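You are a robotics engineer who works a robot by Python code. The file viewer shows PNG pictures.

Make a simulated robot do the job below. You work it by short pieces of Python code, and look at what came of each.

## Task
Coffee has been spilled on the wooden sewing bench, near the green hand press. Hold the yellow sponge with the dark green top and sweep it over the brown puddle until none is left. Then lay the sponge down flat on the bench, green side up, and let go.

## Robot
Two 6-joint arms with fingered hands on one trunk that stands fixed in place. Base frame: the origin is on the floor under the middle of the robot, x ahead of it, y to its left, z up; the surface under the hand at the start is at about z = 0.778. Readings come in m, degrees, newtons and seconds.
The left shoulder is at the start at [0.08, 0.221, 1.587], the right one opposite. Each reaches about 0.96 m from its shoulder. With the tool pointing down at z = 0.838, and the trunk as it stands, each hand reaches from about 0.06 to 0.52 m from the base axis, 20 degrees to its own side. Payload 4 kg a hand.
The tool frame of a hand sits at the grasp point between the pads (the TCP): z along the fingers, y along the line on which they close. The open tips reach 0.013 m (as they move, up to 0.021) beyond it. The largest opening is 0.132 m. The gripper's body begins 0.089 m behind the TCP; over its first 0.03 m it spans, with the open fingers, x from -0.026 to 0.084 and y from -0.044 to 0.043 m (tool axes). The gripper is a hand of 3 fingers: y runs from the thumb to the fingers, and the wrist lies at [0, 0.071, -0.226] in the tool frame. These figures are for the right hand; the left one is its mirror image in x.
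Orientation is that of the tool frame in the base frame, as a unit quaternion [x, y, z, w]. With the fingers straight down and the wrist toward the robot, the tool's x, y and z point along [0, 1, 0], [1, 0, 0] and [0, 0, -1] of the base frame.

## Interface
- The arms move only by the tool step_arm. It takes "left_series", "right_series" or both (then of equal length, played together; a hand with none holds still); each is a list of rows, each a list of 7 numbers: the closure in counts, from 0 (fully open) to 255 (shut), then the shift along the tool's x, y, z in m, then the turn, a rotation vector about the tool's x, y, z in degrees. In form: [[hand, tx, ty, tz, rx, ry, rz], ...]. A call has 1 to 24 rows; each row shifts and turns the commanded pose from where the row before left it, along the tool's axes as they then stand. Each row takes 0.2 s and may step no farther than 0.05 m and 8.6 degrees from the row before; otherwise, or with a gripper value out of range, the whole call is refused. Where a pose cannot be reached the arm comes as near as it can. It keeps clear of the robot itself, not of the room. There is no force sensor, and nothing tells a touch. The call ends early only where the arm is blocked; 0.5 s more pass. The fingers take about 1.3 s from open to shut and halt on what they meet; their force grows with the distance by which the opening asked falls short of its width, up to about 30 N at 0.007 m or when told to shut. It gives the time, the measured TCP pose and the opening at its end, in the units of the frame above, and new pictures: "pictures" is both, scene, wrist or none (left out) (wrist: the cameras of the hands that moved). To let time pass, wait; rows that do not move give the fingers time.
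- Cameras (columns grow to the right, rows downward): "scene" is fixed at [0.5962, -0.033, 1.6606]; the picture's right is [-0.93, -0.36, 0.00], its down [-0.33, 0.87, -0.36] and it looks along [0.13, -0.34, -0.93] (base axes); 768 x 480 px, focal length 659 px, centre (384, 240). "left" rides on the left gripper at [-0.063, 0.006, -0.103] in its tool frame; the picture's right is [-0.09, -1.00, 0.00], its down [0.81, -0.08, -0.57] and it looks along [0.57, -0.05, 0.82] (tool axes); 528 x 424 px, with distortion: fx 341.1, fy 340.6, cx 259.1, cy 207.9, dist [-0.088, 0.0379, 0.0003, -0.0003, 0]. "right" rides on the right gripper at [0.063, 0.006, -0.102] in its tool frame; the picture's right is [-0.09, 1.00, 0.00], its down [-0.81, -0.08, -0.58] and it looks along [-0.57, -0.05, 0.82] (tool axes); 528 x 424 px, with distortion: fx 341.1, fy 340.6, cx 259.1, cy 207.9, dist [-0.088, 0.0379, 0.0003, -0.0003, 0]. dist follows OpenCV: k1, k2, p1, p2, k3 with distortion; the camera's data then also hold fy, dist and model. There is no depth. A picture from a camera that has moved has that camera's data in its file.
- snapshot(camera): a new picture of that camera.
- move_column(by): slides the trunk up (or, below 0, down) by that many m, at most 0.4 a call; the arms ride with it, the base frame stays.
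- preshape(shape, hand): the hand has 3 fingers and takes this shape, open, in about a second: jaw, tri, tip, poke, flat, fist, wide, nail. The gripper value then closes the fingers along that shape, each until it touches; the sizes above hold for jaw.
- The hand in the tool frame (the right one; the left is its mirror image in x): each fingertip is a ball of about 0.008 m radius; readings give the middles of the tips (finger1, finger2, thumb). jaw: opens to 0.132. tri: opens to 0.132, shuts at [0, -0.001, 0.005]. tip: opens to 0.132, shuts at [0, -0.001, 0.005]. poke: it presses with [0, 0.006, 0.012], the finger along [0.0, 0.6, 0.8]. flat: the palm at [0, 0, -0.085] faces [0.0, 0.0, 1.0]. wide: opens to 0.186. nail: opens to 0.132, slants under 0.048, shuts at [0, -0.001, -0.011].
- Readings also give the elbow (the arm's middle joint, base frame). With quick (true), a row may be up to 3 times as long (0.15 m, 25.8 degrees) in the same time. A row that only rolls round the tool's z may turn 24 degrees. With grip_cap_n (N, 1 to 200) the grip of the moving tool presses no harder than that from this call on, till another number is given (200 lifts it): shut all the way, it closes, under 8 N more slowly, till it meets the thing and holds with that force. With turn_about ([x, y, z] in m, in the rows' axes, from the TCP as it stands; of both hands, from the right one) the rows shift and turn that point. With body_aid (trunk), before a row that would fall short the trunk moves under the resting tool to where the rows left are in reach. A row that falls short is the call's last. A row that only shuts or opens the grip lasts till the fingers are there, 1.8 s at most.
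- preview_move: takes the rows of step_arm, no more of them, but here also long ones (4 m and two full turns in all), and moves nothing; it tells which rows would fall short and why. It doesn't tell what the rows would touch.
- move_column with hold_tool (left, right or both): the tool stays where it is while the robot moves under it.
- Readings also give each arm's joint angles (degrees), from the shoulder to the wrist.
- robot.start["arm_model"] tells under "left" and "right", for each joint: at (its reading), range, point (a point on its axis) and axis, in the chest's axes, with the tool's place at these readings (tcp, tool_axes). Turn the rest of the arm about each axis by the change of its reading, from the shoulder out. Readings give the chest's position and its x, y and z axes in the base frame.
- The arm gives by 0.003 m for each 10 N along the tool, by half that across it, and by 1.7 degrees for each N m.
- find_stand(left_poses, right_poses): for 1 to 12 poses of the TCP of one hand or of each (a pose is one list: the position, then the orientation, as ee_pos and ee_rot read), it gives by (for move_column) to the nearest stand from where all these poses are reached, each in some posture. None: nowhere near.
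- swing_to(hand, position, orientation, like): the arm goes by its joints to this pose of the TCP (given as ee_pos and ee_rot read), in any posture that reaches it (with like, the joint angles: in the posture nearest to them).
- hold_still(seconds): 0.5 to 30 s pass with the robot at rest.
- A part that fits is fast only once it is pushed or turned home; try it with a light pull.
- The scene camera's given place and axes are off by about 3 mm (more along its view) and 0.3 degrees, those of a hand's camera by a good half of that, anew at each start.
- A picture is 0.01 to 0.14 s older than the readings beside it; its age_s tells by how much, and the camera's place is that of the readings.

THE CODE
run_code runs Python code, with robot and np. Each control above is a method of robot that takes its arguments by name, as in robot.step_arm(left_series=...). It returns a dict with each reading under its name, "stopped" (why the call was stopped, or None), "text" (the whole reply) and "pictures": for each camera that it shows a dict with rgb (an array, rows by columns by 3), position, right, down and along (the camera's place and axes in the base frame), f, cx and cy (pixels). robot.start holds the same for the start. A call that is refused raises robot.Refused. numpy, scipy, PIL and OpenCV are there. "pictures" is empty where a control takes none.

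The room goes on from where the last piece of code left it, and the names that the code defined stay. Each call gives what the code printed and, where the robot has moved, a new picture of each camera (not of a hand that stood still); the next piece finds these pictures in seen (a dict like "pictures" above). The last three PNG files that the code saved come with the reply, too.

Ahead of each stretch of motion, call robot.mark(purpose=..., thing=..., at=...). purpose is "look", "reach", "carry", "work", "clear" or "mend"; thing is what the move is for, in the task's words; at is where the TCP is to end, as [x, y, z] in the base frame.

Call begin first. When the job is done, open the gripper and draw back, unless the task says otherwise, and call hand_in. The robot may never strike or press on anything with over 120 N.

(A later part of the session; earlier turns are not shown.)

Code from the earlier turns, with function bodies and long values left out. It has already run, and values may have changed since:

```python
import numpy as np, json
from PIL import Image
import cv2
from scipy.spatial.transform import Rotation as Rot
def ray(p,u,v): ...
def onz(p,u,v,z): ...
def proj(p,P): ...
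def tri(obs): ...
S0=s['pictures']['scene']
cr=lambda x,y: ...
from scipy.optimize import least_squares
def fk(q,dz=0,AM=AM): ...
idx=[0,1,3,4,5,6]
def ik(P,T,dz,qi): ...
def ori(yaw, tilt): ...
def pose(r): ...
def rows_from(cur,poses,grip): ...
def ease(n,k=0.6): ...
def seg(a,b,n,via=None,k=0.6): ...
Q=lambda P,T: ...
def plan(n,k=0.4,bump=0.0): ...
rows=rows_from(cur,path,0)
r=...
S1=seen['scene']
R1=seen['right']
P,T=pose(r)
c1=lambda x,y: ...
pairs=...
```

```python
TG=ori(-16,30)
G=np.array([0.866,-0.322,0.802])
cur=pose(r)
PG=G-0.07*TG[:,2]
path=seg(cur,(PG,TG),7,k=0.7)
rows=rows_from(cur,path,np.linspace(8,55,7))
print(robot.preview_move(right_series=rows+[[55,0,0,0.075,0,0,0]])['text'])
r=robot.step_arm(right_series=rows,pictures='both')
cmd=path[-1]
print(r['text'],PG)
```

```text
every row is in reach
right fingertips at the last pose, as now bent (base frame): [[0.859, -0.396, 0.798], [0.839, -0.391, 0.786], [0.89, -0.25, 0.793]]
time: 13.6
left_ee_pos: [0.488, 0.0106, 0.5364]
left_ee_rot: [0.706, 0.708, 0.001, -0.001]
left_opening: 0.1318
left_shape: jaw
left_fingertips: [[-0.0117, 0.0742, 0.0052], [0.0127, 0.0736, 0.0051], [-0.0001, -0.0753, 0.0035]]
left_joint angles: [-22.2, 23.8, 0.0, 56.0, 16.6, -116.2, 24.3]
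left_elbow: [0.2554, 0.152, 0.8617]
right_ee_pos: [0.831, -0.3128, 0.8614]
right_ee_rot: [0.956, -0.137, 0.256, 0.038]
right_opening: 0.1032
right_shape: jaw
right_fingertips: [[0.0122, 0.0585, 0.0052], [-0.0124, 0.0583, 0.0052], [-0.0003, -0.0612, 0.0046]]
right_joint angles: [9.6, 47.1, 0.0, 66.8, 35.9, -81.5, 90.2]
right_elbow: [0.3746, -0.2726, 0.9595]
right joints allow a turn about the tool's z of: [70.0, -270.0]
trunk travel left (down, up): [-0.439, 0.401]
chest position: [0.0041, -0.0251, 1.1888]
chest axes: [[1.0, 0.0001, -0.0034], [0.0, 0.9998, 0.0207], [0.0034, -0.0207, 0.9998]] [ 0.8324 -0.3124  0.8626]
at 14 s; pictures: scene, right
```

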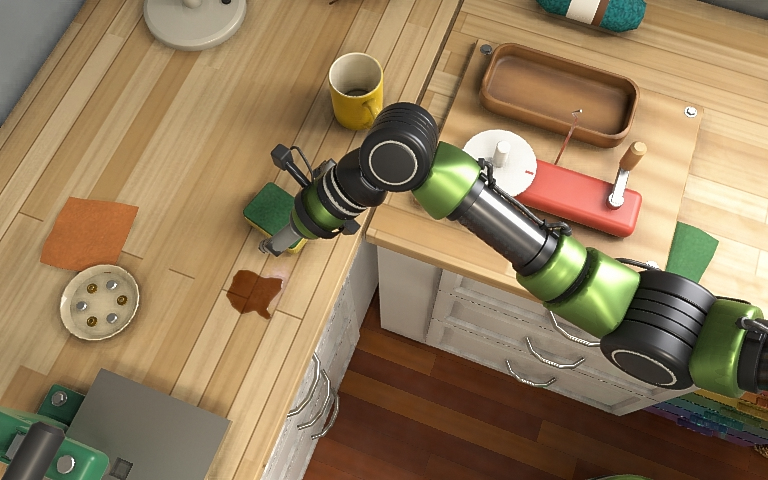

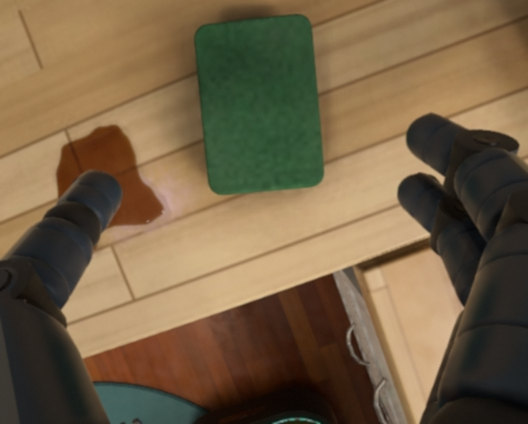

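```python
R2=seen['right']
Image.fromarray(R2['rgb']).crop((0,0,360,320)).resize((1440,1280),Image.BICUBIC).save('r2.png')
def greenpts(p):
    a=p['rgb'].astype(float)
    m=((a[...,1]-a[...,0])>8)&((a[...,1]-a[...,2])>12)
    m=cv2.morphologyEx(m.astype(np.uint8),cv2.MORPH_OPEN,np.ones((3,3)))
    return m
def rect(p,seed,z):
    m=greenpts(p);n,l=cv2.connectedComponents(m);mm=(l==l[seed[1],seed[0]]).astype(np.uint8)
    c=max(cv2.findContours(mm,cv2.RETR_EXTERNAL,cv2.CHAIN_APPROX_NONE)[0],key=len)[:,0]
    W=np.array([onz(p,u,v,z)[:2] for u,v in c])
    return cv2.minAreaRect((W*1000).astype(np.float32))
for z in (0.80,0.805,0.81,0.815):
    print(z,np.round(np.hstack(rect(R2,(260,100),z)),1),np.round(np.hstack(rect(R1,(256,50),z)),1),np.round(np.hstack(rect(S0,(282,212),z)),1))
```

```text
0.8 [ 870.8 -324.    61.8   90.9   74.2] [ 869.9 -321.6   62.7   93.    74.4] [ 866.5 -327.5   63.4   93.9   74.3]
0.805 [ 869.7 -323.9   60.1   88.5   74.2] [ 868.1 -321.3   61.7   91.5   74.4] [ 864.9 -325.8   63.    93.4   74.3]
0.81 [ 868.7 -323.7   58.4   86.    74.2] [ 866.3 -320.9   60.7   90.1   74.4] [ 863.3 -324.1   62.7   92.8   74.3]
0.815 [ 867.6 -323.5   56.7   83.5   74.2] [ 864.4 -320.5   59.8   88.6   74.4] [ 861.8 -322.4   62.3   92.3   74.3]
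at 14 s; pictures: r2.png
```

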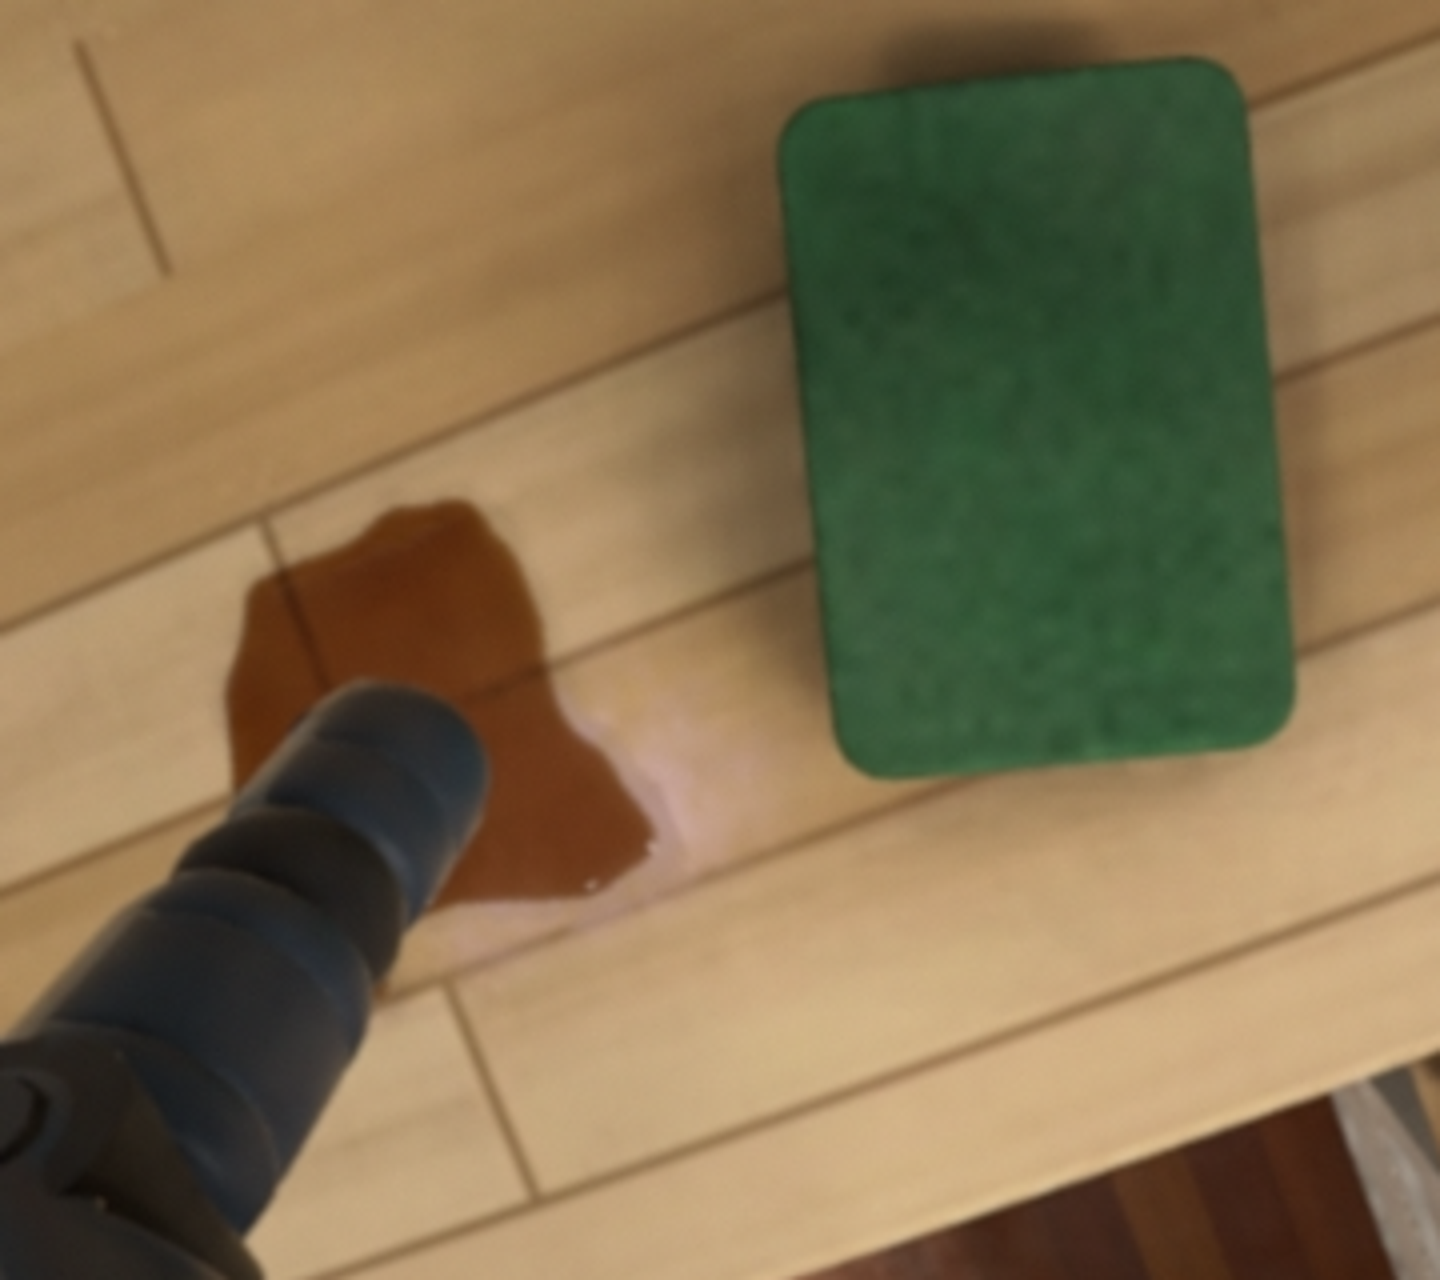

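```python
c2=lambda x,y:(x/4-0.5,y/4-0.5)
J={'j1':[(S0,*cr(135,776)),(R1,*c1(208,425)),(R2,*c2(263,519))],
'j3':[(S0,*cr(458,900)),(R1,*c1(377,864)),(R2,*c2(447,984))],
'j4':[(S0,*cr(612,957)),(R1,*c1(458,1078)),(R2,*c2(539,1197))],
'j5':[(S0,194.5,277.7),(R1,*c1(121,192)),(R2,*c2(169,276))]}
for n,o in J.items(): print(n,tri(o),tri(o[1:]))
for z in (0.76,0.765,0.77,0.775,0.78):
    print(z,[[round(np.linalg.norm(onz(*J[a][i],z)-onz(*J[b][i],z))*1000,1) for i in range(3)] for a,b in(('j1','j4'),('j5','j4'),('j5','j3'))])
# plane homography fit between the two hand views
def warp(p,z,x0=0.76,x1=0.96,y0=-0.42,y1=-0.16,res=0.0005):
    xs=np.arange(x0,x1,res);ys=np.arange(y0,y1,res)
    X,Y=np.meshgrid(xs[::-1],ys[::-1],indexing='ij')
    q=np.stack([X,Y,np.full_like(X,z)],-1)-p['position']
    c=np.stack([q@p['right'],q@p['down'],q@p['along']],-1)
    x=c[...,0]/c[...,2];y=c[...,1]/c[...,2]
    if 'dist' in p:
        k1,k2,p1,p2,_=p['dist'];r2=x*x+y*y;k=1+k1*r2+k2*r2*r2
        x,y=x*k+2*p1*x*y+p2*(r2+2*x*x),y*k+p1*(r2+2*y*y)+2*p2*x*y
    return cv2.remap(p['rgb'],(p['cx']+p['f']*x).astype(np.float32),(p['cy']+p.get('fy',p['f'])*y).astype(np.float32),cv2.INTER_CUBIC)
Image.fromarray(np.hstack([warp(p,0.772) for p in (S0,R1,R2)])).save('warp.png')
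# sponge thickness from the scene picture: top and bottom of the near corner
for zt in (0.795,0.80):
    A=onz(S0,*cr(548,533),zt)
    print([ (h,np.round((proj(S0,A-[0,0,h])-[200-.5,160-.5])*6)) for h in (0.02,0.025,0.03,0.035)])
```

```text
j1 (array([ 0.9073, -0.2028,  0.7724]), [array([-1.8, -0.2]), array([ 2.7, -0.2]), array([-1.6,  3.6])]) (array([ 0.9156, -0.1952,  0.7552]), [array([0.2, 0.2]), array([-0.3, -0.3])])
j3 (array([ 0.8263, -0.202 ,  0.7696]), [array([-2.9,  0.2]), array([2.7, 0.2]), array([0.6, 3.9])]) (array([ 0.8291, -0.1971,  0.7601]), [array([0.5, 0.3]), array([-0.8, -0.3])])
j4 (array([ 0.7873, -0.2017,  0.7683]), [array([-2.8,  0.8]), array([ 2.8, -0.5]), array([0.8, 4.1])]) (array([ 0.7885, -0.1963,  0.7582]), [array([0.6, 0.2]), array([-0.9, -0.2])])
j5 (array([ 0.9492, -0.2035,  0.7743]), [array([-1.2, -0.1]), array([2.9, 0.1]), array([-2.9,  2. ])]) (array([ 0.9607, -0.1955,  0.7555]), [array([0.2, 0.4]), array([-0.4, -0.7])])
0.76 [[np.float64(123.3), np.float64(125.1), np.float64(125.1)], [np.float64(167.4), np.float64(169.8), np.float64(169.1)], [np.float64(128.2), np.float64(129.0), np.float64(128.9)]]
0.765 [[np.float64(122.6), np.float64(123.3), np.float64(122.3)], [np.float64(166.4), np.float64(167.5), np.float64(165.3)], [np.float64(127.5), np.float64(127.2), np.float64(126.0)]]
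0.77 [[np.float64(121.9), np.float64(121.6), np.float64(119.5)], [np.float64(165.5), np.float64(165.1), np.float64(161.5)], [np.float64(126.8), np.float64(125.4), np.float64(123.1)]]
0.775 [[np.float64(121.2), np.float64(119.9), np.float64(116.7)], [np.float64(164.6), np.float64(162.8), np.float64(157.7)], [np.float64(126.0), np.float64(123.6), np.float64(120.2)]]
0.78 [[np.float64(120.5), np.float64(118.1), np.float64(113.9)], [np.float64(163.7), np.float64(160.4), np.float64(153.9)], [np.float64(125.3), np.float64(121.8), np.float64(117.3)]]
[(0.02, array([559., 562.])), (0.025, array([562., 569.])), (0.03, array([564., 576.])), (0.035, array([567., 583.]))]
[(0.02, array([559., 562.])), (0.025, array([562., 569.])), (0.03, array([565., 576.])), (0.035, array([567., 584.]))]
at 14 s; pictures: warp.png
```

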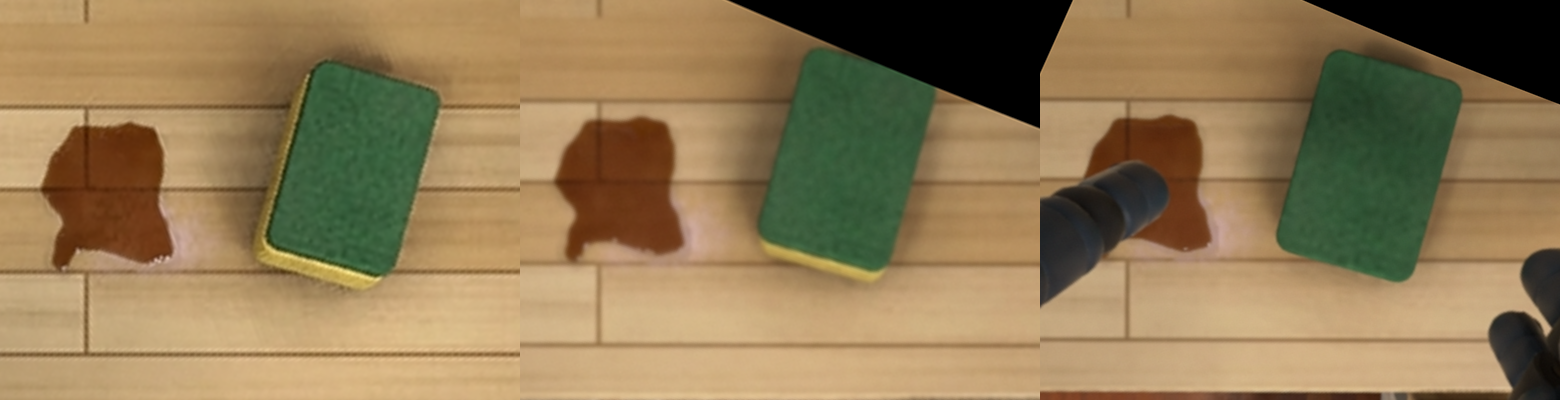

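```python
def adj(p,dt,dr,local=True):
    A=np.c_[p['right'],p['down'],p['along']]
    B=A@Rot.from_rotvec(dr).as_matrix()
    q=dict(p);q['position']=p['position']+A@dt;q['right'],q['down'],q['along']=B.T
    return q
def fine(p,seed,thr=None):
    a=cv2.resize(p['rgb'],None,fx=4,fy=4,interpolation=cv2.INTER_CUBIC).astype(float)
    d=cv2.GaussianBlur(a[...,1]-a[...,0],(0,0),2)
    m=(d>2).astype(np.uint8);n,l=cv2.connectedComponents(m);mm=(l==l[seed[1]*4,seed[0]*4]).astype(np.uint8)
    c=max(cv2.findContours(mm,cv2.RETR_EXTERNAL,cv2.CHAIN_APPROX_NONE)[0],key=len)[:,0]
    c=(c+.5)/4-.5
    return c[c[:,1]>2][::12]
E={0:fine(S0,(282,212)),1:fine(R1,(256,50)),2:fine(R2,(260,100))}
names=list(J)
def sd(W,c,yaw,L,Wd,rr):
    h=np.array([np.cos(yaw),np.sin(yaw)]);n=np.array([-h[1],h[0]])
    q=np.abs(np.c_[(W-c)@h,(W-c)@n])-[L/2-rr,Wd/2-rr]
    return np.linalg.norm(np.maximum(q,0),axis=1)+np.minimum(q.max(1),0)-rr
def cams(x): return [adj(S0,x[0:3],x[3:6]),adj(R1,x[6:9]+x[28:31],x[9:12]+x[31:34]),adj(R2,x[6:9],x[9:12])]
def res(x):
    C=cams(x);o=[x[0:3]/.003,x[3:6]/np.radians(.25),x[6:9]/.0015,x[9:12]/np.radians(.15),x[28:31]/.0005,x[31:34]/np.radians(.08)]
    for k,n in enumerate(names):
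        X=np.r_[x[13+2*k:15+2*k],x[12]]
        for i in range(3): o.append((proj(C[i],X)-J[n][i][1:])/.4)
    for i in range(3):
        W=np.array([onz(C[i],u,v,x[21])[:2] for u,v in E[i]])
        o.append(sd(W,x[22:24],x[24],x[25],x[26],x[27])/[.002,.0015,.001][i])
    return np.hstack(o)
x0=np.zeros(34);x0[12]=.762;x0[13:21]=[.912,-.197,.828,-.197,.788,-.197,.958,-.197];x0[21:28]=[.793,.871,-.323,np.radians(-16),.094,.064,.008]
f=least_squares(res,x0,x_scale=.001)
x=f.x;cov=np.linalg.inv(f.jac.T@f.jac)
print(x);print(np.sqrt(np.diag(cov)));print(f.cost,np.degrees(x[24]))
C=cams(x)
def outline(z):
    c,yaw,L,Wd,rr=x[22:24],x[24],x[25],x[26],x[27];pts=[]
    h=np.array([np.cos(yaw),np.sin(yaw)]);n=np.array([-h[1],h[0]])
    for k,(a,b) in enumerate([(1,1),(-1,1),(-1,-1),(1,-1)]):
        for t in np.linspace(k*np.pi/2,(k+1)*np.pi/2,6):
            pts.append(np.r_[c+h*(a*(L/2-rr)+rr*np.cos(t))+n*(b*(Wd/2-rr)+rr*np.sin(t)),z])
    return pts
ims=[]
for p,(u0,v0) in zip(C[:2],[(230,170),(200,15)]):
    a=cv2.resize(p['rgb'][v0:v0+100,u0:u0+100],None,fx=8,fy=8,interpolation=cv2.INTER_CUBIC).copy()
    for z,col in((x[21],(255,0,0)),(x[12],(0,0,255))):
        pp=np.array([(proj(p,X)-[u0-.5,v0-.5])*8 for X in outline(z)]).astype(np.int32)
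        cv2.polylines(a,[pp],True,col,1)
    ims.append(a)
Image.fromarray(np.hstack(ims)).save('fit.png')
```

```text
[-0.0015  0.001  -0.0012 -0.0028 -0.0035  0.0016  0.0005  0.      0.0001
  0.0002  0.0033  0.0011  0.7618  0.9122 -0.2005  0.8284 -0.2     0.7884
 -0.2002  0.956  -0.2008  0.7911  0.8722 -0.3254 -0.274   0.0954  0.0648
  0.0087  0.0006 -0.0003  0.      0.0004  0.0017  0.0008]
[0.0024 0.0025 0.0026 0.0027 0.0027 0.0029 0.0014 0.0014 0.0014 0.0022
 0.0023 0.0023 0.0019 0.0016 0.0016 0.0015 0.0016 0.0015 0.0016 0.0017
 0.0016 0.002  0.0015 0.0015 0.0039 0.0006 0.0004 0.0006 0.0004 0.0004
 0.0004 0.0011 0.0011 0.0012]
9.700614668431546 -15.698263390458507
at 14 s; pictures: fit.png
```

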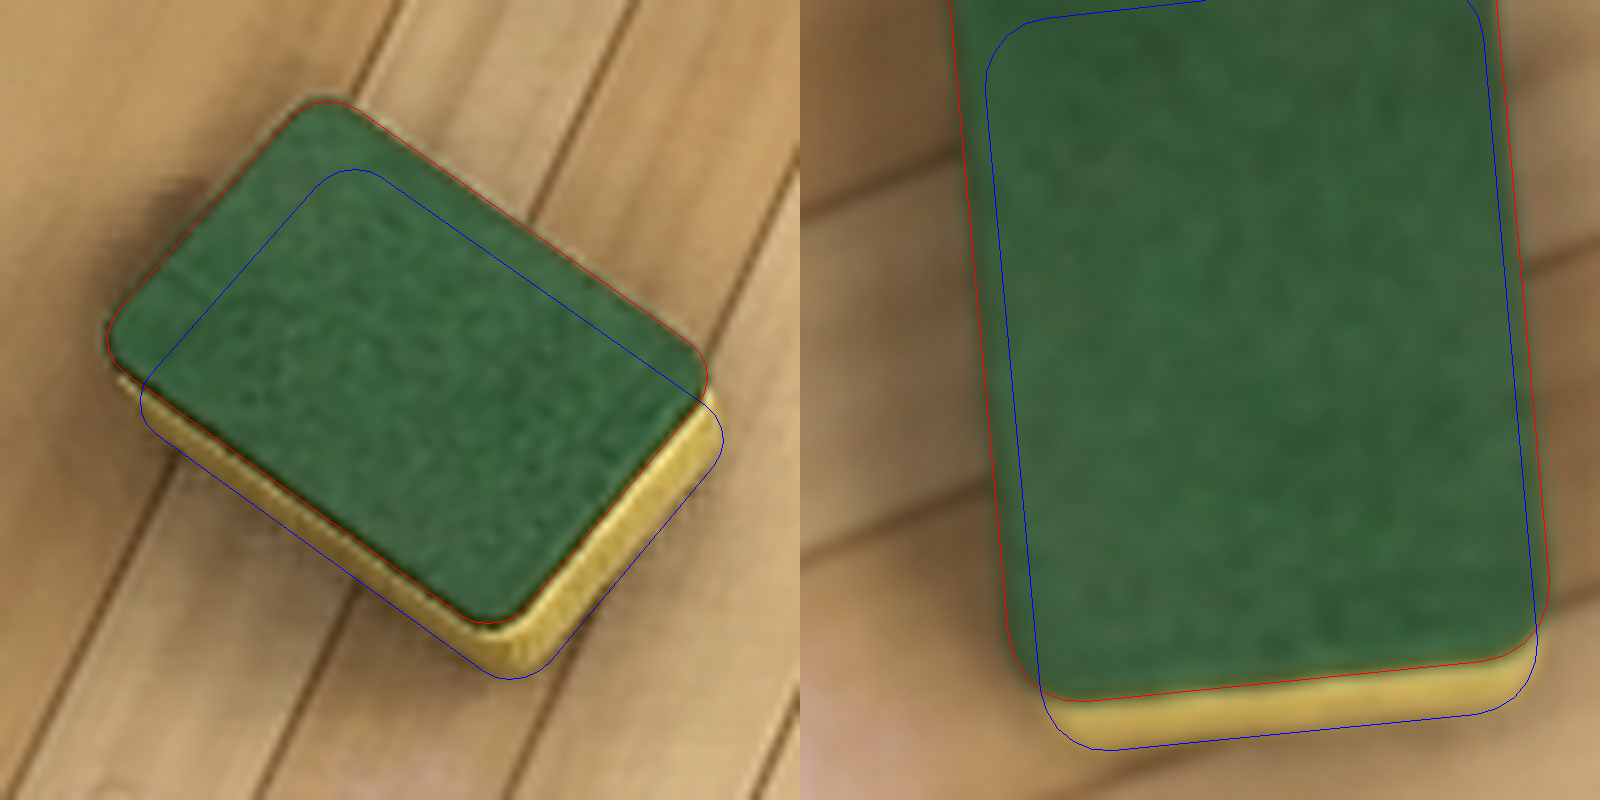

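```python
ZB=0.762
SC=C[0]
def brown(p):
    a=p['rgb'].astype(float)
    return (a[...,0]<150)&(a[...,1]<0.58*a[...,0])&(a[...,2]<0.35*a[...,0])&(a[...,0]>70)
m=brown(S0);m[:255]=0;m[330:]=0;m[:,:215]=0;m[:,300:]=0
vv,uu=np.nonzero(m);PW=np.array([onz(SC,u,v,ZB) for u,v in zip(uu,vv)])
print(len(PW),PW.min(0),PW.max(0),PW.mean(0))
for n,(u,v) in dict(edge1=(365,240),edge2=(265,475),mug=(357,115),plate1=(102,369),plate2=(230,421),dish=(140,302)).items():
    print(n,onz(SC,u,v,ZB))
for tilt in (24,26,28,30):
    TG=ori(-15.7,tilt)
    G=np.array([0.870,-0.3247,0.785])
    pth=[(G,TG),(np.array([0.864,-0.21,0.783]),ori(-5,tilt)),(np.array([0.864,-0.14,0.783]),ori(0,tilt))]
    print(tilt,robot.preview_move(right_series=rows_from(cmd,pth,55))['text'])
    print([np.round(ik(P+[0,0.019,0.008],T,-0.4,[10,50,0,50,36,-70,80])[0][idx]) for P,T in pth])
```

```text
1582 [ 0.8336 -0.2425  0.762 ] [ 0.9036 -0.1792  0.762 ] [ 0.8696 -0.2116  0.762 ]
edge1 [ 0.7491 -0.3417  0.762 ]
edge2 [0.7507 0.0051 0.762 ]
mug [ 0.8382 -0.5334  0.762 ]
plate1 [ 1.0148 -0.0395  0.762 ]
plate2 [ 0.8221 -0.0397  0.762 ]
dish [ 1.0117 -0.1416  0.762 ]
24 every row is in reach
right fingertips at the last pose, as now bent (base frame): [[0.876, -0.198, 0.782], [0.854, -0.198, 0.772], [0.865, -0.078, 0.777]]
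[array([ 11.,  66.,  18.,  43., -64.,  74.]), array([  3.,  61.,  29.,  42., -70.,  75.]), array([ -2.,  65.,  21.,  43., -67.,  73.])]
26 every row is in reach
right fingertips at the last pose, as now bent (base frame): [[0.876, -0.198, 0.782], [0.855, -0.198, 0.772], [0.865, -0.078, 0.777]]
[array([ 11.,  61.,  28.,  42., -66.,  76.]), array([  3.,  58.,  34.,  42., -70.,  76.]), array([ -2.,  60.,  29.,  42., -68.,  74.])]
28 every row is in reach
right fingertips at the last pose, as now bent (base frame): [[0.876, -0.198, 0.783], [0.855, -0.198, 0.771], [0.866, -0.078, 0.778]]
[array([ 11.,  58.,  34.,  41., -67.,  76.]), array([  3.,  55.,  39.,  42., -70.,  76.]), array([ -2.,  57.,  35.,  42., -69.,  74.])]
30 every row is in reach
right fingertips at the last pose, as now bent (base frame): [[0.876, -0.198, 0.783], [0.855, -0.198, 0.771], [0.866, -0.078, 0.778]]
[array([ 10.,  55.,  38.,  41., -66.,  76.]), array([  3.,  53.,  42.,  42., -70.,  75.]), array([ -2.,  55.,  39.,  42., -68.,  74.])]
at 14 s; pictures: scene
```

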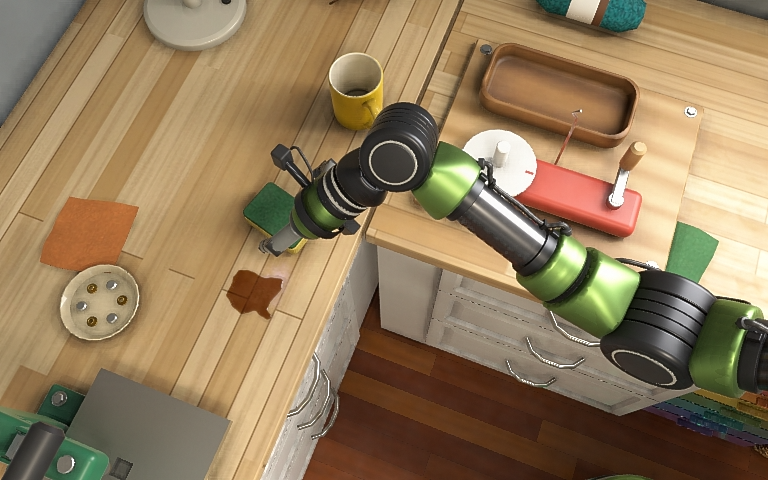

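```python
TG=ori(-15.7,28)
G=np.array([0.870,-0.3247,0.785])
robot.mark(purpose="reach",thing="yellow sponge",at=G.tolist())
cur=pose(r)
path=seg(cur,(G,TG),6,via=[0.858,-0.321,0.83],k=0.8)
rows=rows_from(cur,path,[55,58,62,66,70,74])
rows+=[[74,0,0,0,0,0,0],[255,0,0,0,0,0,0]]
r=robot.step_arm(right_series=rows,grip_cap_n=22,pictures='both')
def show(r): print({k:r[k] for k in r if k.startswith('right') or k in('stopped','time','chest position')})
show(r)
P,T=pose(r);print([P+T@np.array(f) for f in r['right_fingertips']])
```

```text
{'stopped': None, 'time': 17.2, 'right_ee_pos': [0.8698, -0.3229, 0.7854], 'right_ee_rot': [0.962, -0.131, 0.239, 0.033], 'right_opening': 0.0525, 'right_shape': 'jaw', 'right_fingertips': [[0.0123, 0.0348, 0.006], [-0.0122, 0.0357, 0.0068], [-0.0003, -0.0361, 0.0053]], 'right_joint angles': [10.3, 56.5, 0.0, 36.4, 40.1, -67.5, 77.1], 'right_elbow': [0.4083, -0.2829, 1.0119], "right joints allow a turn about the tool's z of": [70.0, -10.0], 'chest position': [0.0042, -0.0252, 1.1888]}
[array([ 0.8737, -0.3601,  0.7859]), array([ 0.8529, -0.3553,  0.7737]), array([ 0.8816, -0.2887,  0.7805])]
at 17 s; pictures: scene, right
```

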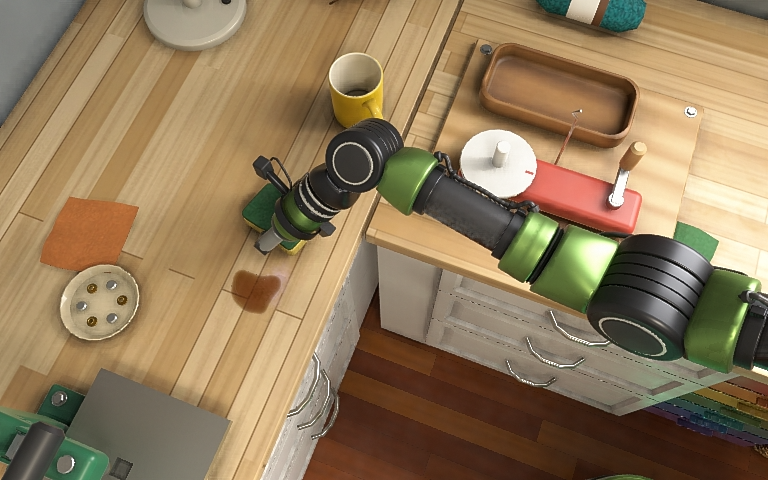

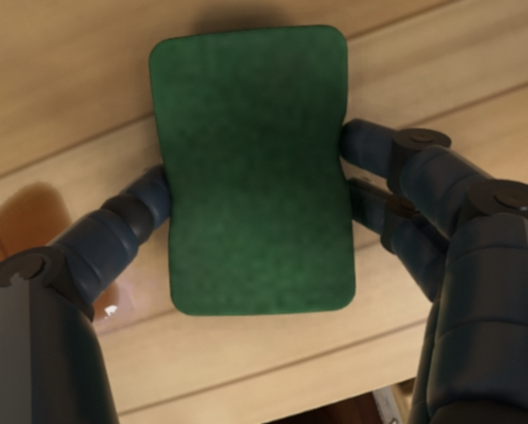

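```python
def withpose(p): 
    q=dict(SC);q['rgb']=p['rgb'];return q
S3=seen['scene'];R3=seen['right']
def zoom(p): return np.array(Image.fromarray(p['rgb']).crop((180,170,340,370)).resize((800,1000),Image.BICUBIC))
Image.fromarray(np.hstack([zoom(S0),zoom(S3)])).save('crop.png')
Image.fromarray(R3['rgb']).resize((1056,848),Image.BICUBIC).save('r3.png')
a=S3['rgb'].astype(float);m=(a[...,1]<0.68*a[...,0])&(a[...,0]<170);m[:262]=0;m[330:]=0;m[:,:215]=0;m[:,300:]=0
vv,uu=np.nonzero(m);PW=np.array([onz(SC,u,v,ZB) for u,v in zip(uu,vv)])
print(len(PW),PW.min(0),PW.max(0),PW.mean(0))
```

```text
1303 [ 0.8392 -0.2432  0.762 ] [ 0.9022 -0.1853  0.762 ] [ 0.8684 -0.2143  0.762 ]
at 17 s; pictures: crop.png, r3.png
```

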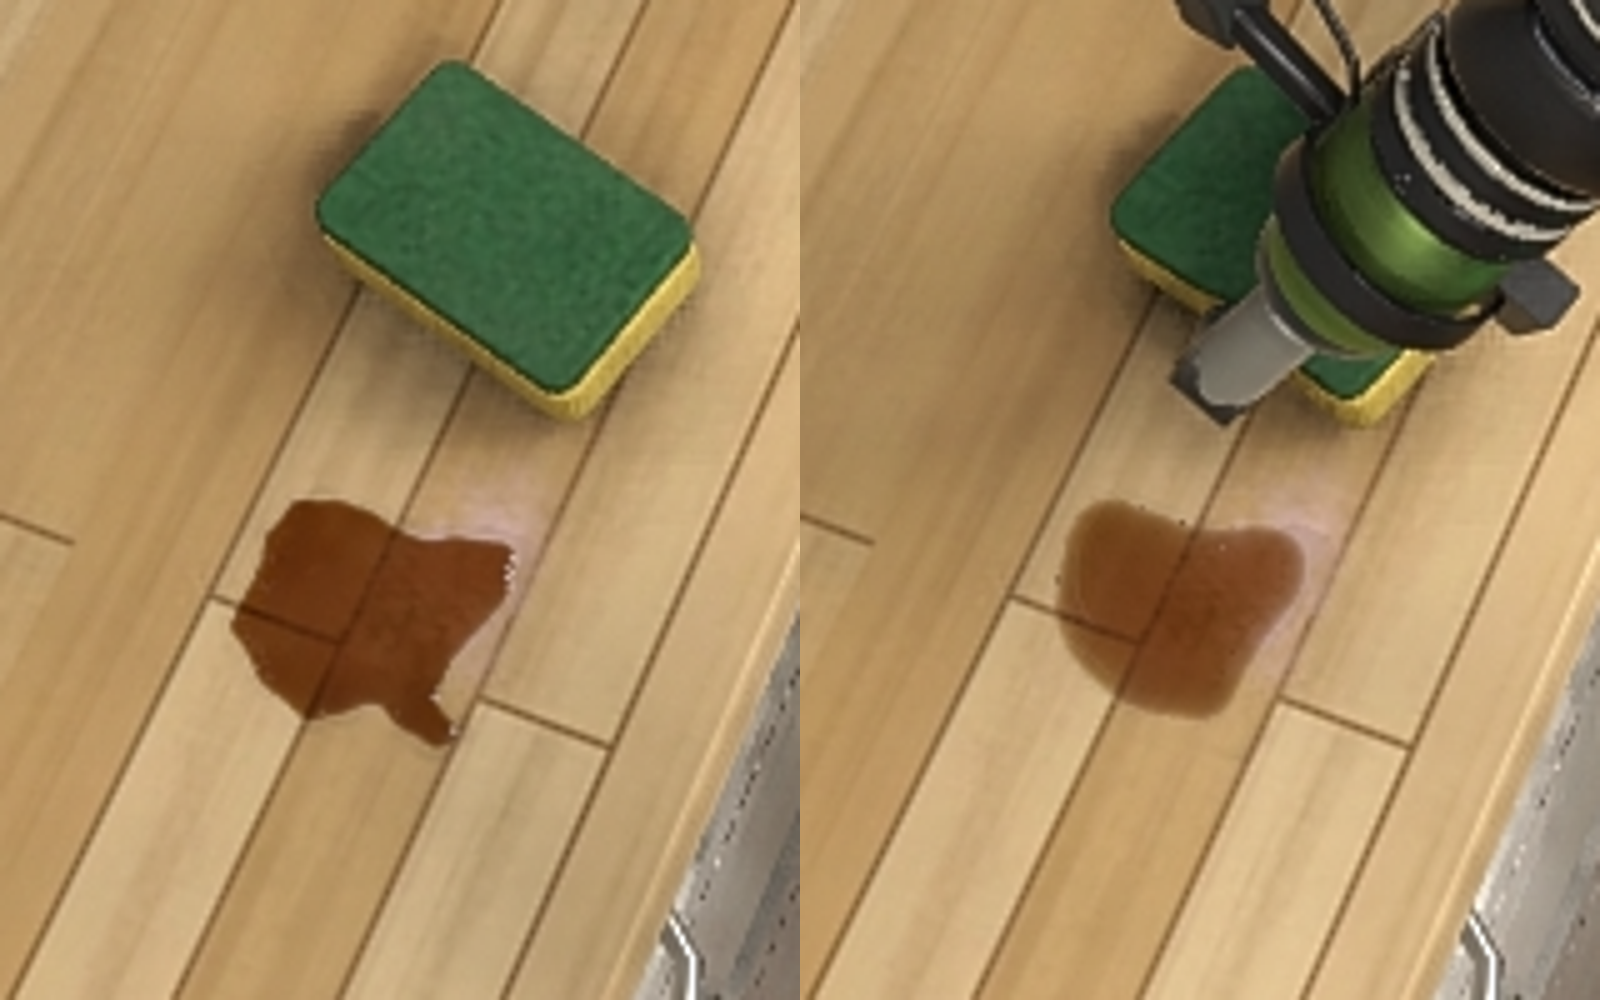

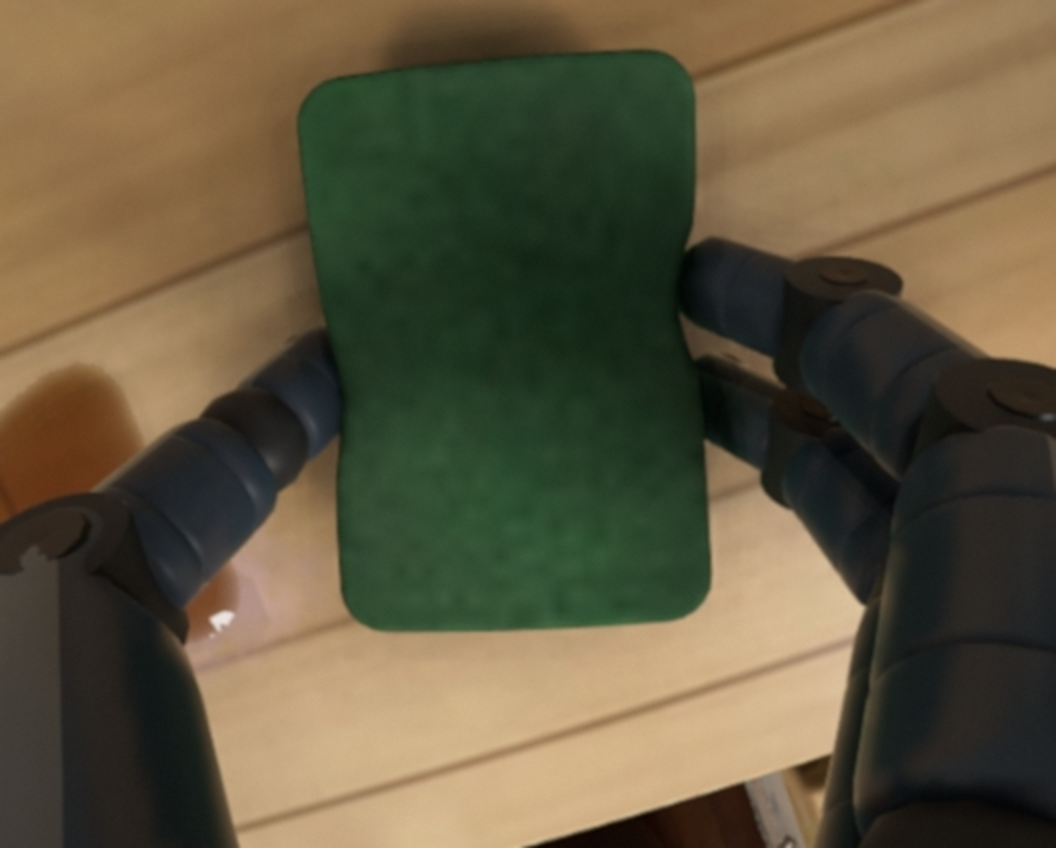

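```python
cur=(G.copy(),TG)
ZW=0.783
End=np.array([0.868,-0.145,ZW])
robot.mark(purpose="work",thing="brown puddle",at=End.tolist())
n=20;path=[]
for i,u in enumerate(ease(n,0.35)):
    P=(1-u)*G+u*End;P[2]=G[2]+(ZW-G[2])*min(1,(i+1)/3)
    path.append((P,TG))
rows=rows_from(cur,path,255)
pv=robot.preview_move(right_series=rows)['text'];print(pv)
if pv.startswith('every'):
    r=robot.step_arm(right_series=rows,pictures='both');cmd=path[-1]
    show(r);P,T=pose(r);print([P+T@np.array(f) for f in r['right_fingertips']])
    Image.fromarray(r['pictures']['right']['rgb']).resize((1056,848),Image.BICUBIC).save('r3.png')
    Image.fromarray(zoom(r['pictures']['scene'])).save('crop.png')
```

```text
every row is in reach
right fingertips at the last pose, as now bent (base frame): [[0.872, -0.181, 0.783], [0.851, -0.176, 0.772], [0.88, -0.109, 0.778]]
{'stopped': None, 'time': 21.8, 'right_ee_pos': [0.8693, -0.1433, 0.7838], 'right_ee_rot': [0.962, -0.131, 0.239, 0.033], 'right_opening': 0.0192, 'right_shape': 'jaw', 'right_fingertips': [[0.0116, -0.0019, 0.0039], [-0.0124, -0.0005, 0.0048], [-0.0004, -0.0352, 0.003]], 'right_joint angles': [-4.9, 53.2, 0.0, 42.0, 32.3, -60.2, 92.2], 'right_elbow': [0.4014, -0.1934, 0.9906], "right joints allow a turn about the tool's z of": [60.0, -20.0], 'chest position': [0.0038, -0.0248, 1.1889]}
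[array([ 0.8814, -0.1447,  0.7858]), array([ 0.861 , -0.1405,  0.7738]), array([ 0.8797, -0.1097,  0.7809])]
at 22 s; pictures: scene, right, r3.png, crop.png
```

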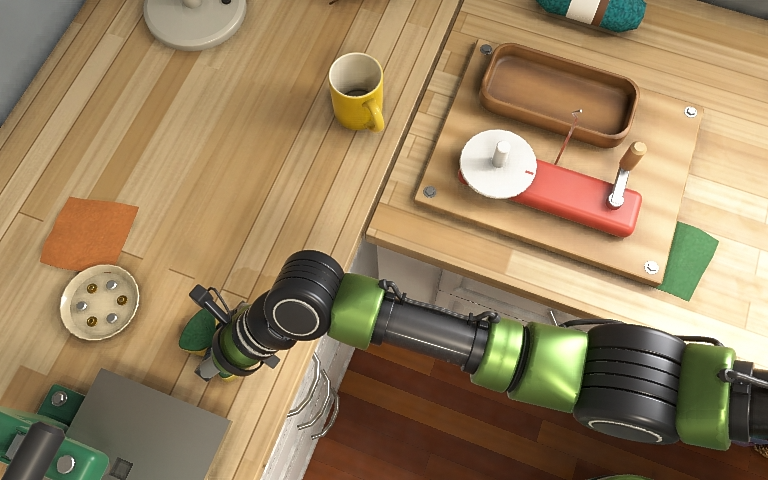

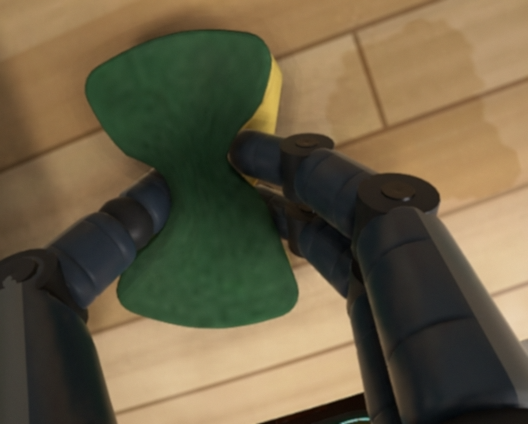

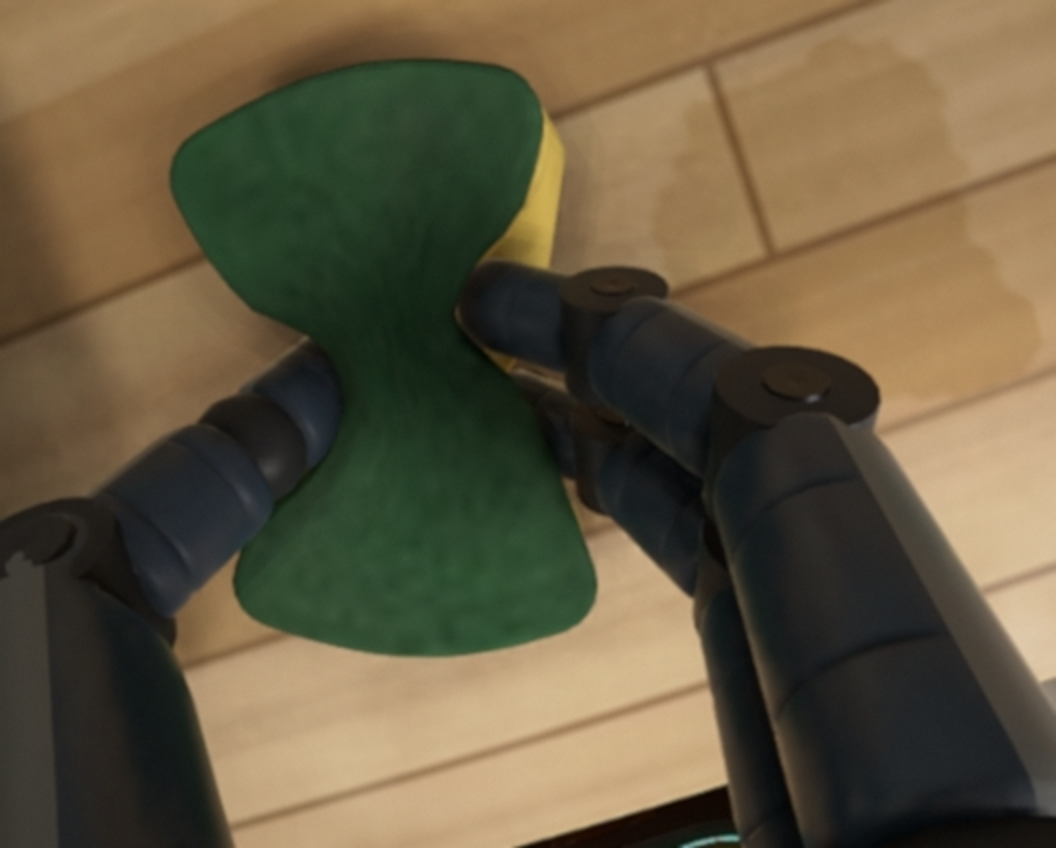

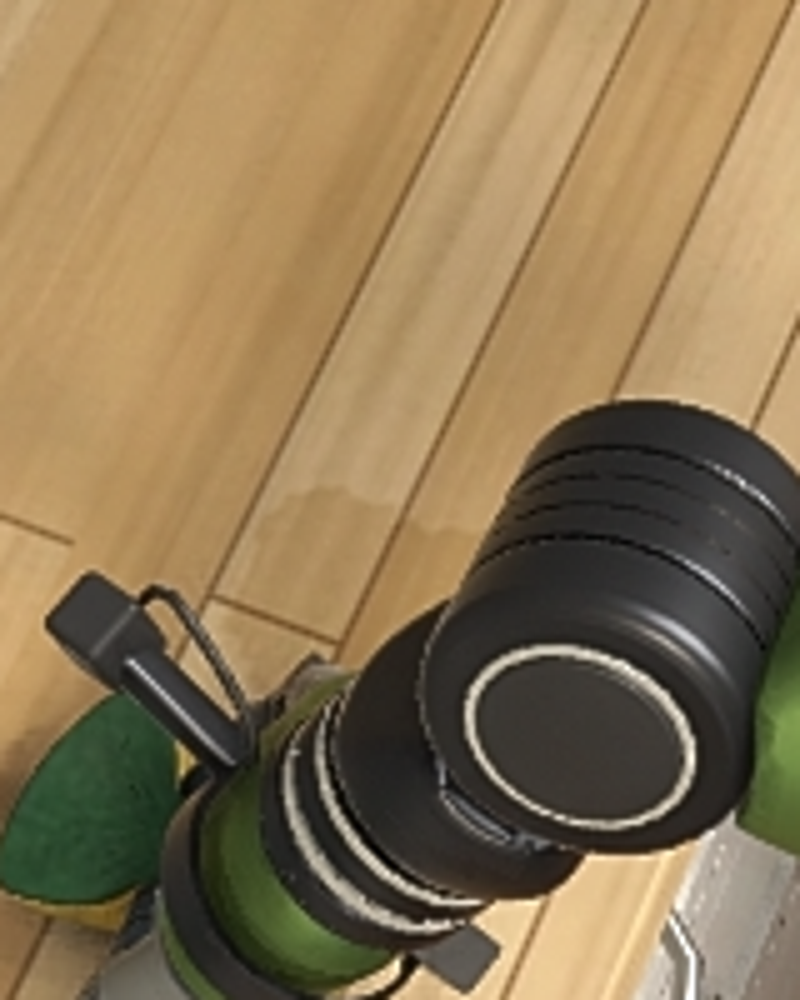

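```python
A=cmd[0].copy()
End=np.array([0.865,-0.32,0.782])
robot.mark(purpose="work",thing="brown puddle",at=End.tolist())
n=18;path=[]
for i,u in enumerate(ease(n,0.35)):
    P=(1-u)*A+u*End;P[2]=A[2]+(End[2]-A[2])*min(1,(i+1)/2)
    path.append((P,TG))
rows=rows_from(cmd,path,255)
r=robot.step_arm(right_series=rows,pictures='both');cmd=path[-1]
show(r);P,T=pose(r);print([P+T@np.array(f) for f in r['right_fingertips']])
Image.fromarray(r['pictures']['right']['rgb']).resize((1056,848),Image.BICUBIC).save('r3.png')
Image.fromarray(np.hstack([zoom(S0),zoom(r['pictures']['scene'])])).save('crop.png')
```

```text
{'stopped': None, 'time': 25.9, 'right_ee_pos': [0.8663, -0.317, 0.7831], 'right_ee_rot': [0.962, -0.13, 0.239, 0.03], 'right_opening': 0.0191, 'right_shape': 'jaw', 'right_fingertips': [[0.0116, -0.0019, 0.0039], [-0.0124, -0.0005, 0.0048], [0.0001, -0.0332, 0.0031]], 'right_joint angles': [10.0, 54.8, 0.0, 39.3, 39.9, -68.3, 78.1], 'right_elbow': [0.4036, -0.2796, 1.0015], "right joints allow a turn about the tool's z of": [70.0, -10.0], 'chest position': [0.0038, -0.0247, 1.1888]}
[array([ 0.8784, -0.3184,  0.7851]), array([ 0.858 , -0.3142,  0.7731]), array([ 0.8766, -0.2854,  0.7806])]
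at 26 s; pictures: scene, right, r3.png, crop.png
```

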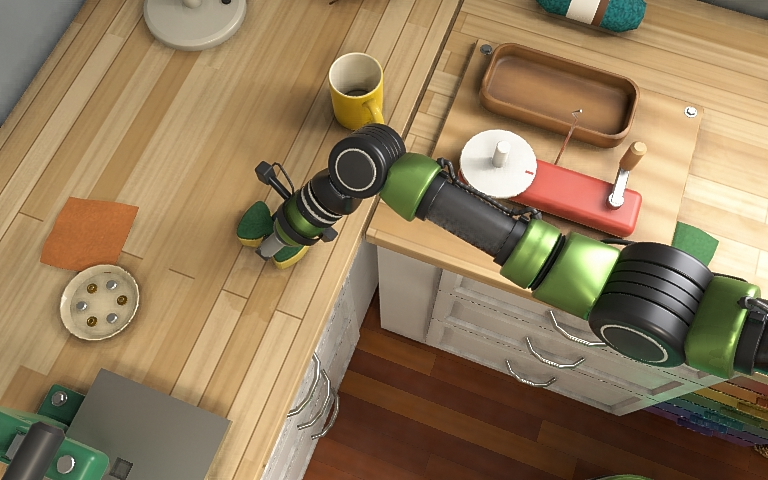

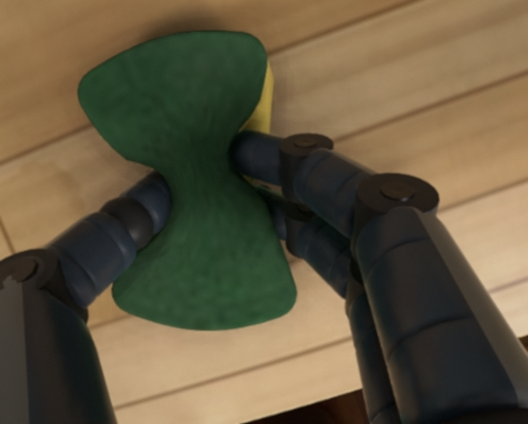

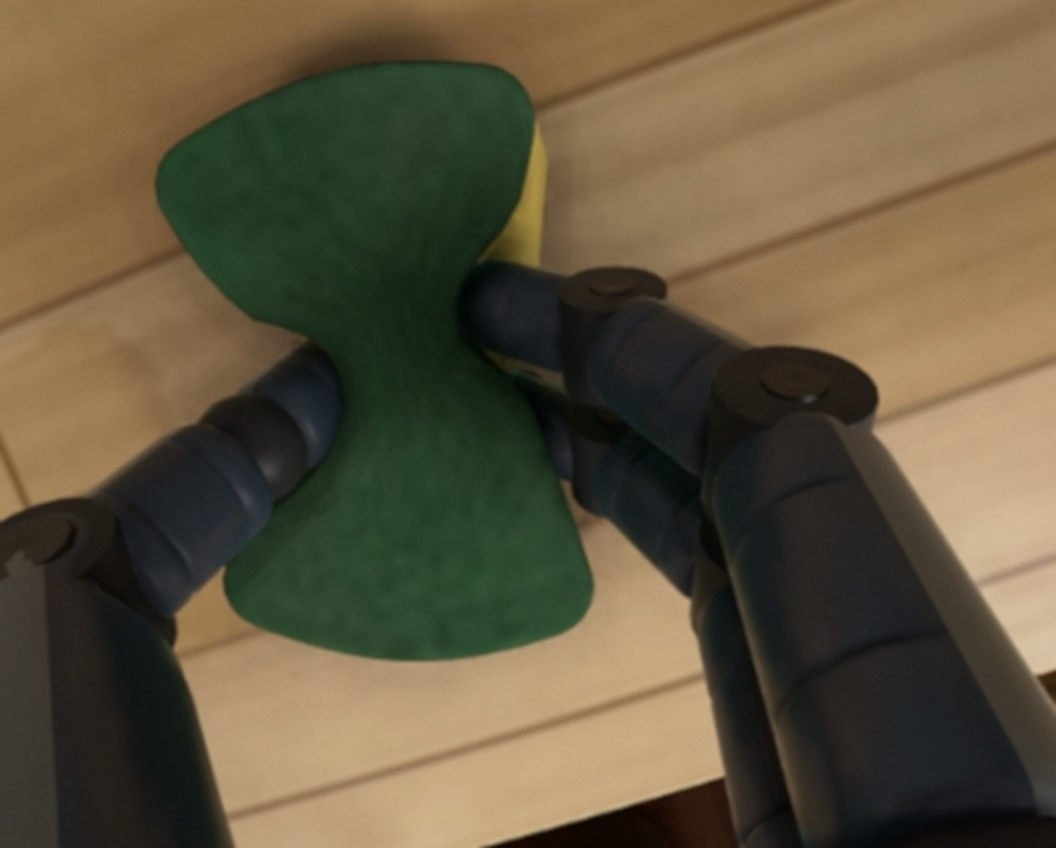

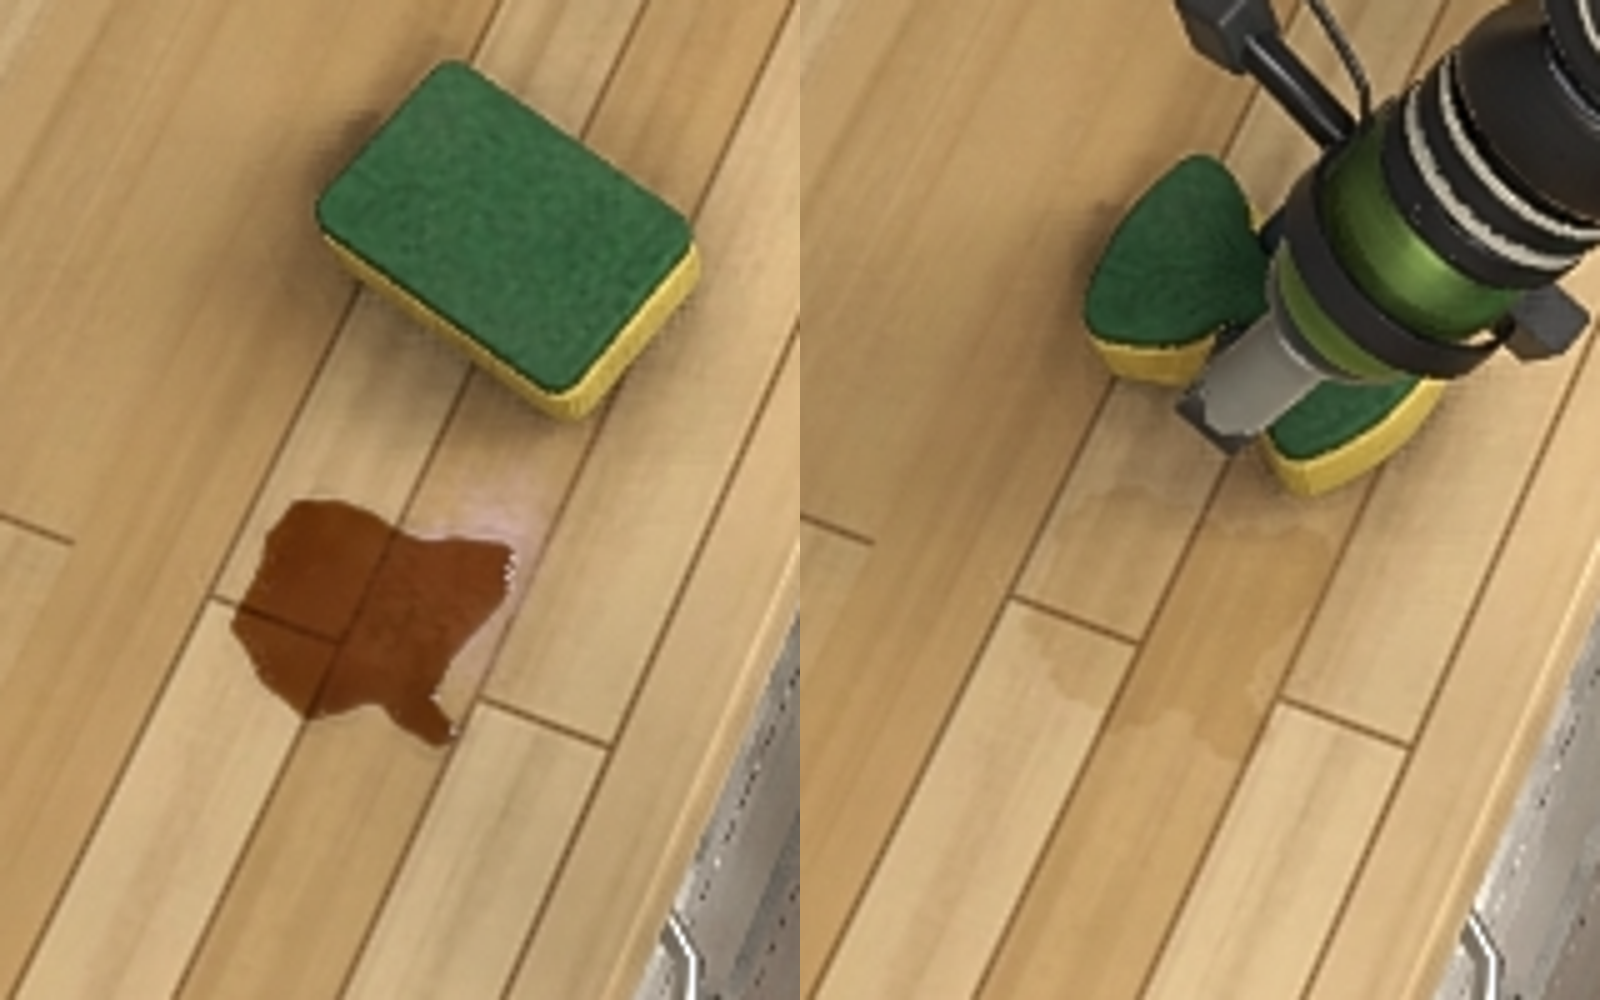

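```python
import os
S5=seen['scene'];R5=seen['right']
print(sorted(os.listdir('.')))
def ratio(a,b):
    return cv2.GaussianBlur(a.astype(np.float32),(0,0),0.8)/cv2.GaussianBlur(b.astype(np.float32)+1e-3,(0,0),0.8)
def chroma(a):
    a=cv2.GaussianBlur(a.astype(np.float32),(0,0),0.7);return a[...,2]/(a[...,0]+1)
ch=chroma(S5['rgb'])
Image.fromarray(np.clip((ch[240:380,180:320]-0.42)/0.25*255,0,255).astype(np.uint8)).resize((980,980),Image.BICUBIC).save('ch.png')
for n,(u,v) in dict(inA=(238,301),outA=(229,312),inB=(243,280),outB=(250,262),inC=(262,305),outC=(252,325)).items():
    print(n,S5['rgb'][v-1:v+2,u-1:u+2].reshape(-1,3).mean(0),S3['rgb'][v-1:v+2,u-1:u+2].reshape(-1,3).mean(0))
```

```text
['.link', '.mark', '.new', '.shown', 'crop.png', 'fit.png', 'now.json', 'pics', 'printed.txt', 'r1.png', 'r2.png', 'r3.png', 'scene.png', 'warp.png']
inA [186.3333 152.6667 103.6667] [132.5556  88.8889  46.8889]
outA [204.5556 172.1111 126.6667] [205.8889 173.2222 128.1111]
inB [177.8889 144.7778  98.1111] [113.3333  65.      27.    ]
outB [145.8889 118.8889  83.3333] [180.6667 150.7778 108.1111]
inC [183.     145.      90.4444] [119.4444  70.1111  31.1111]
outC [197.5556 159.1111 108.4444] [197.2222 159.8889 108.2222]
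at 26 s; pictures: ch.png
```

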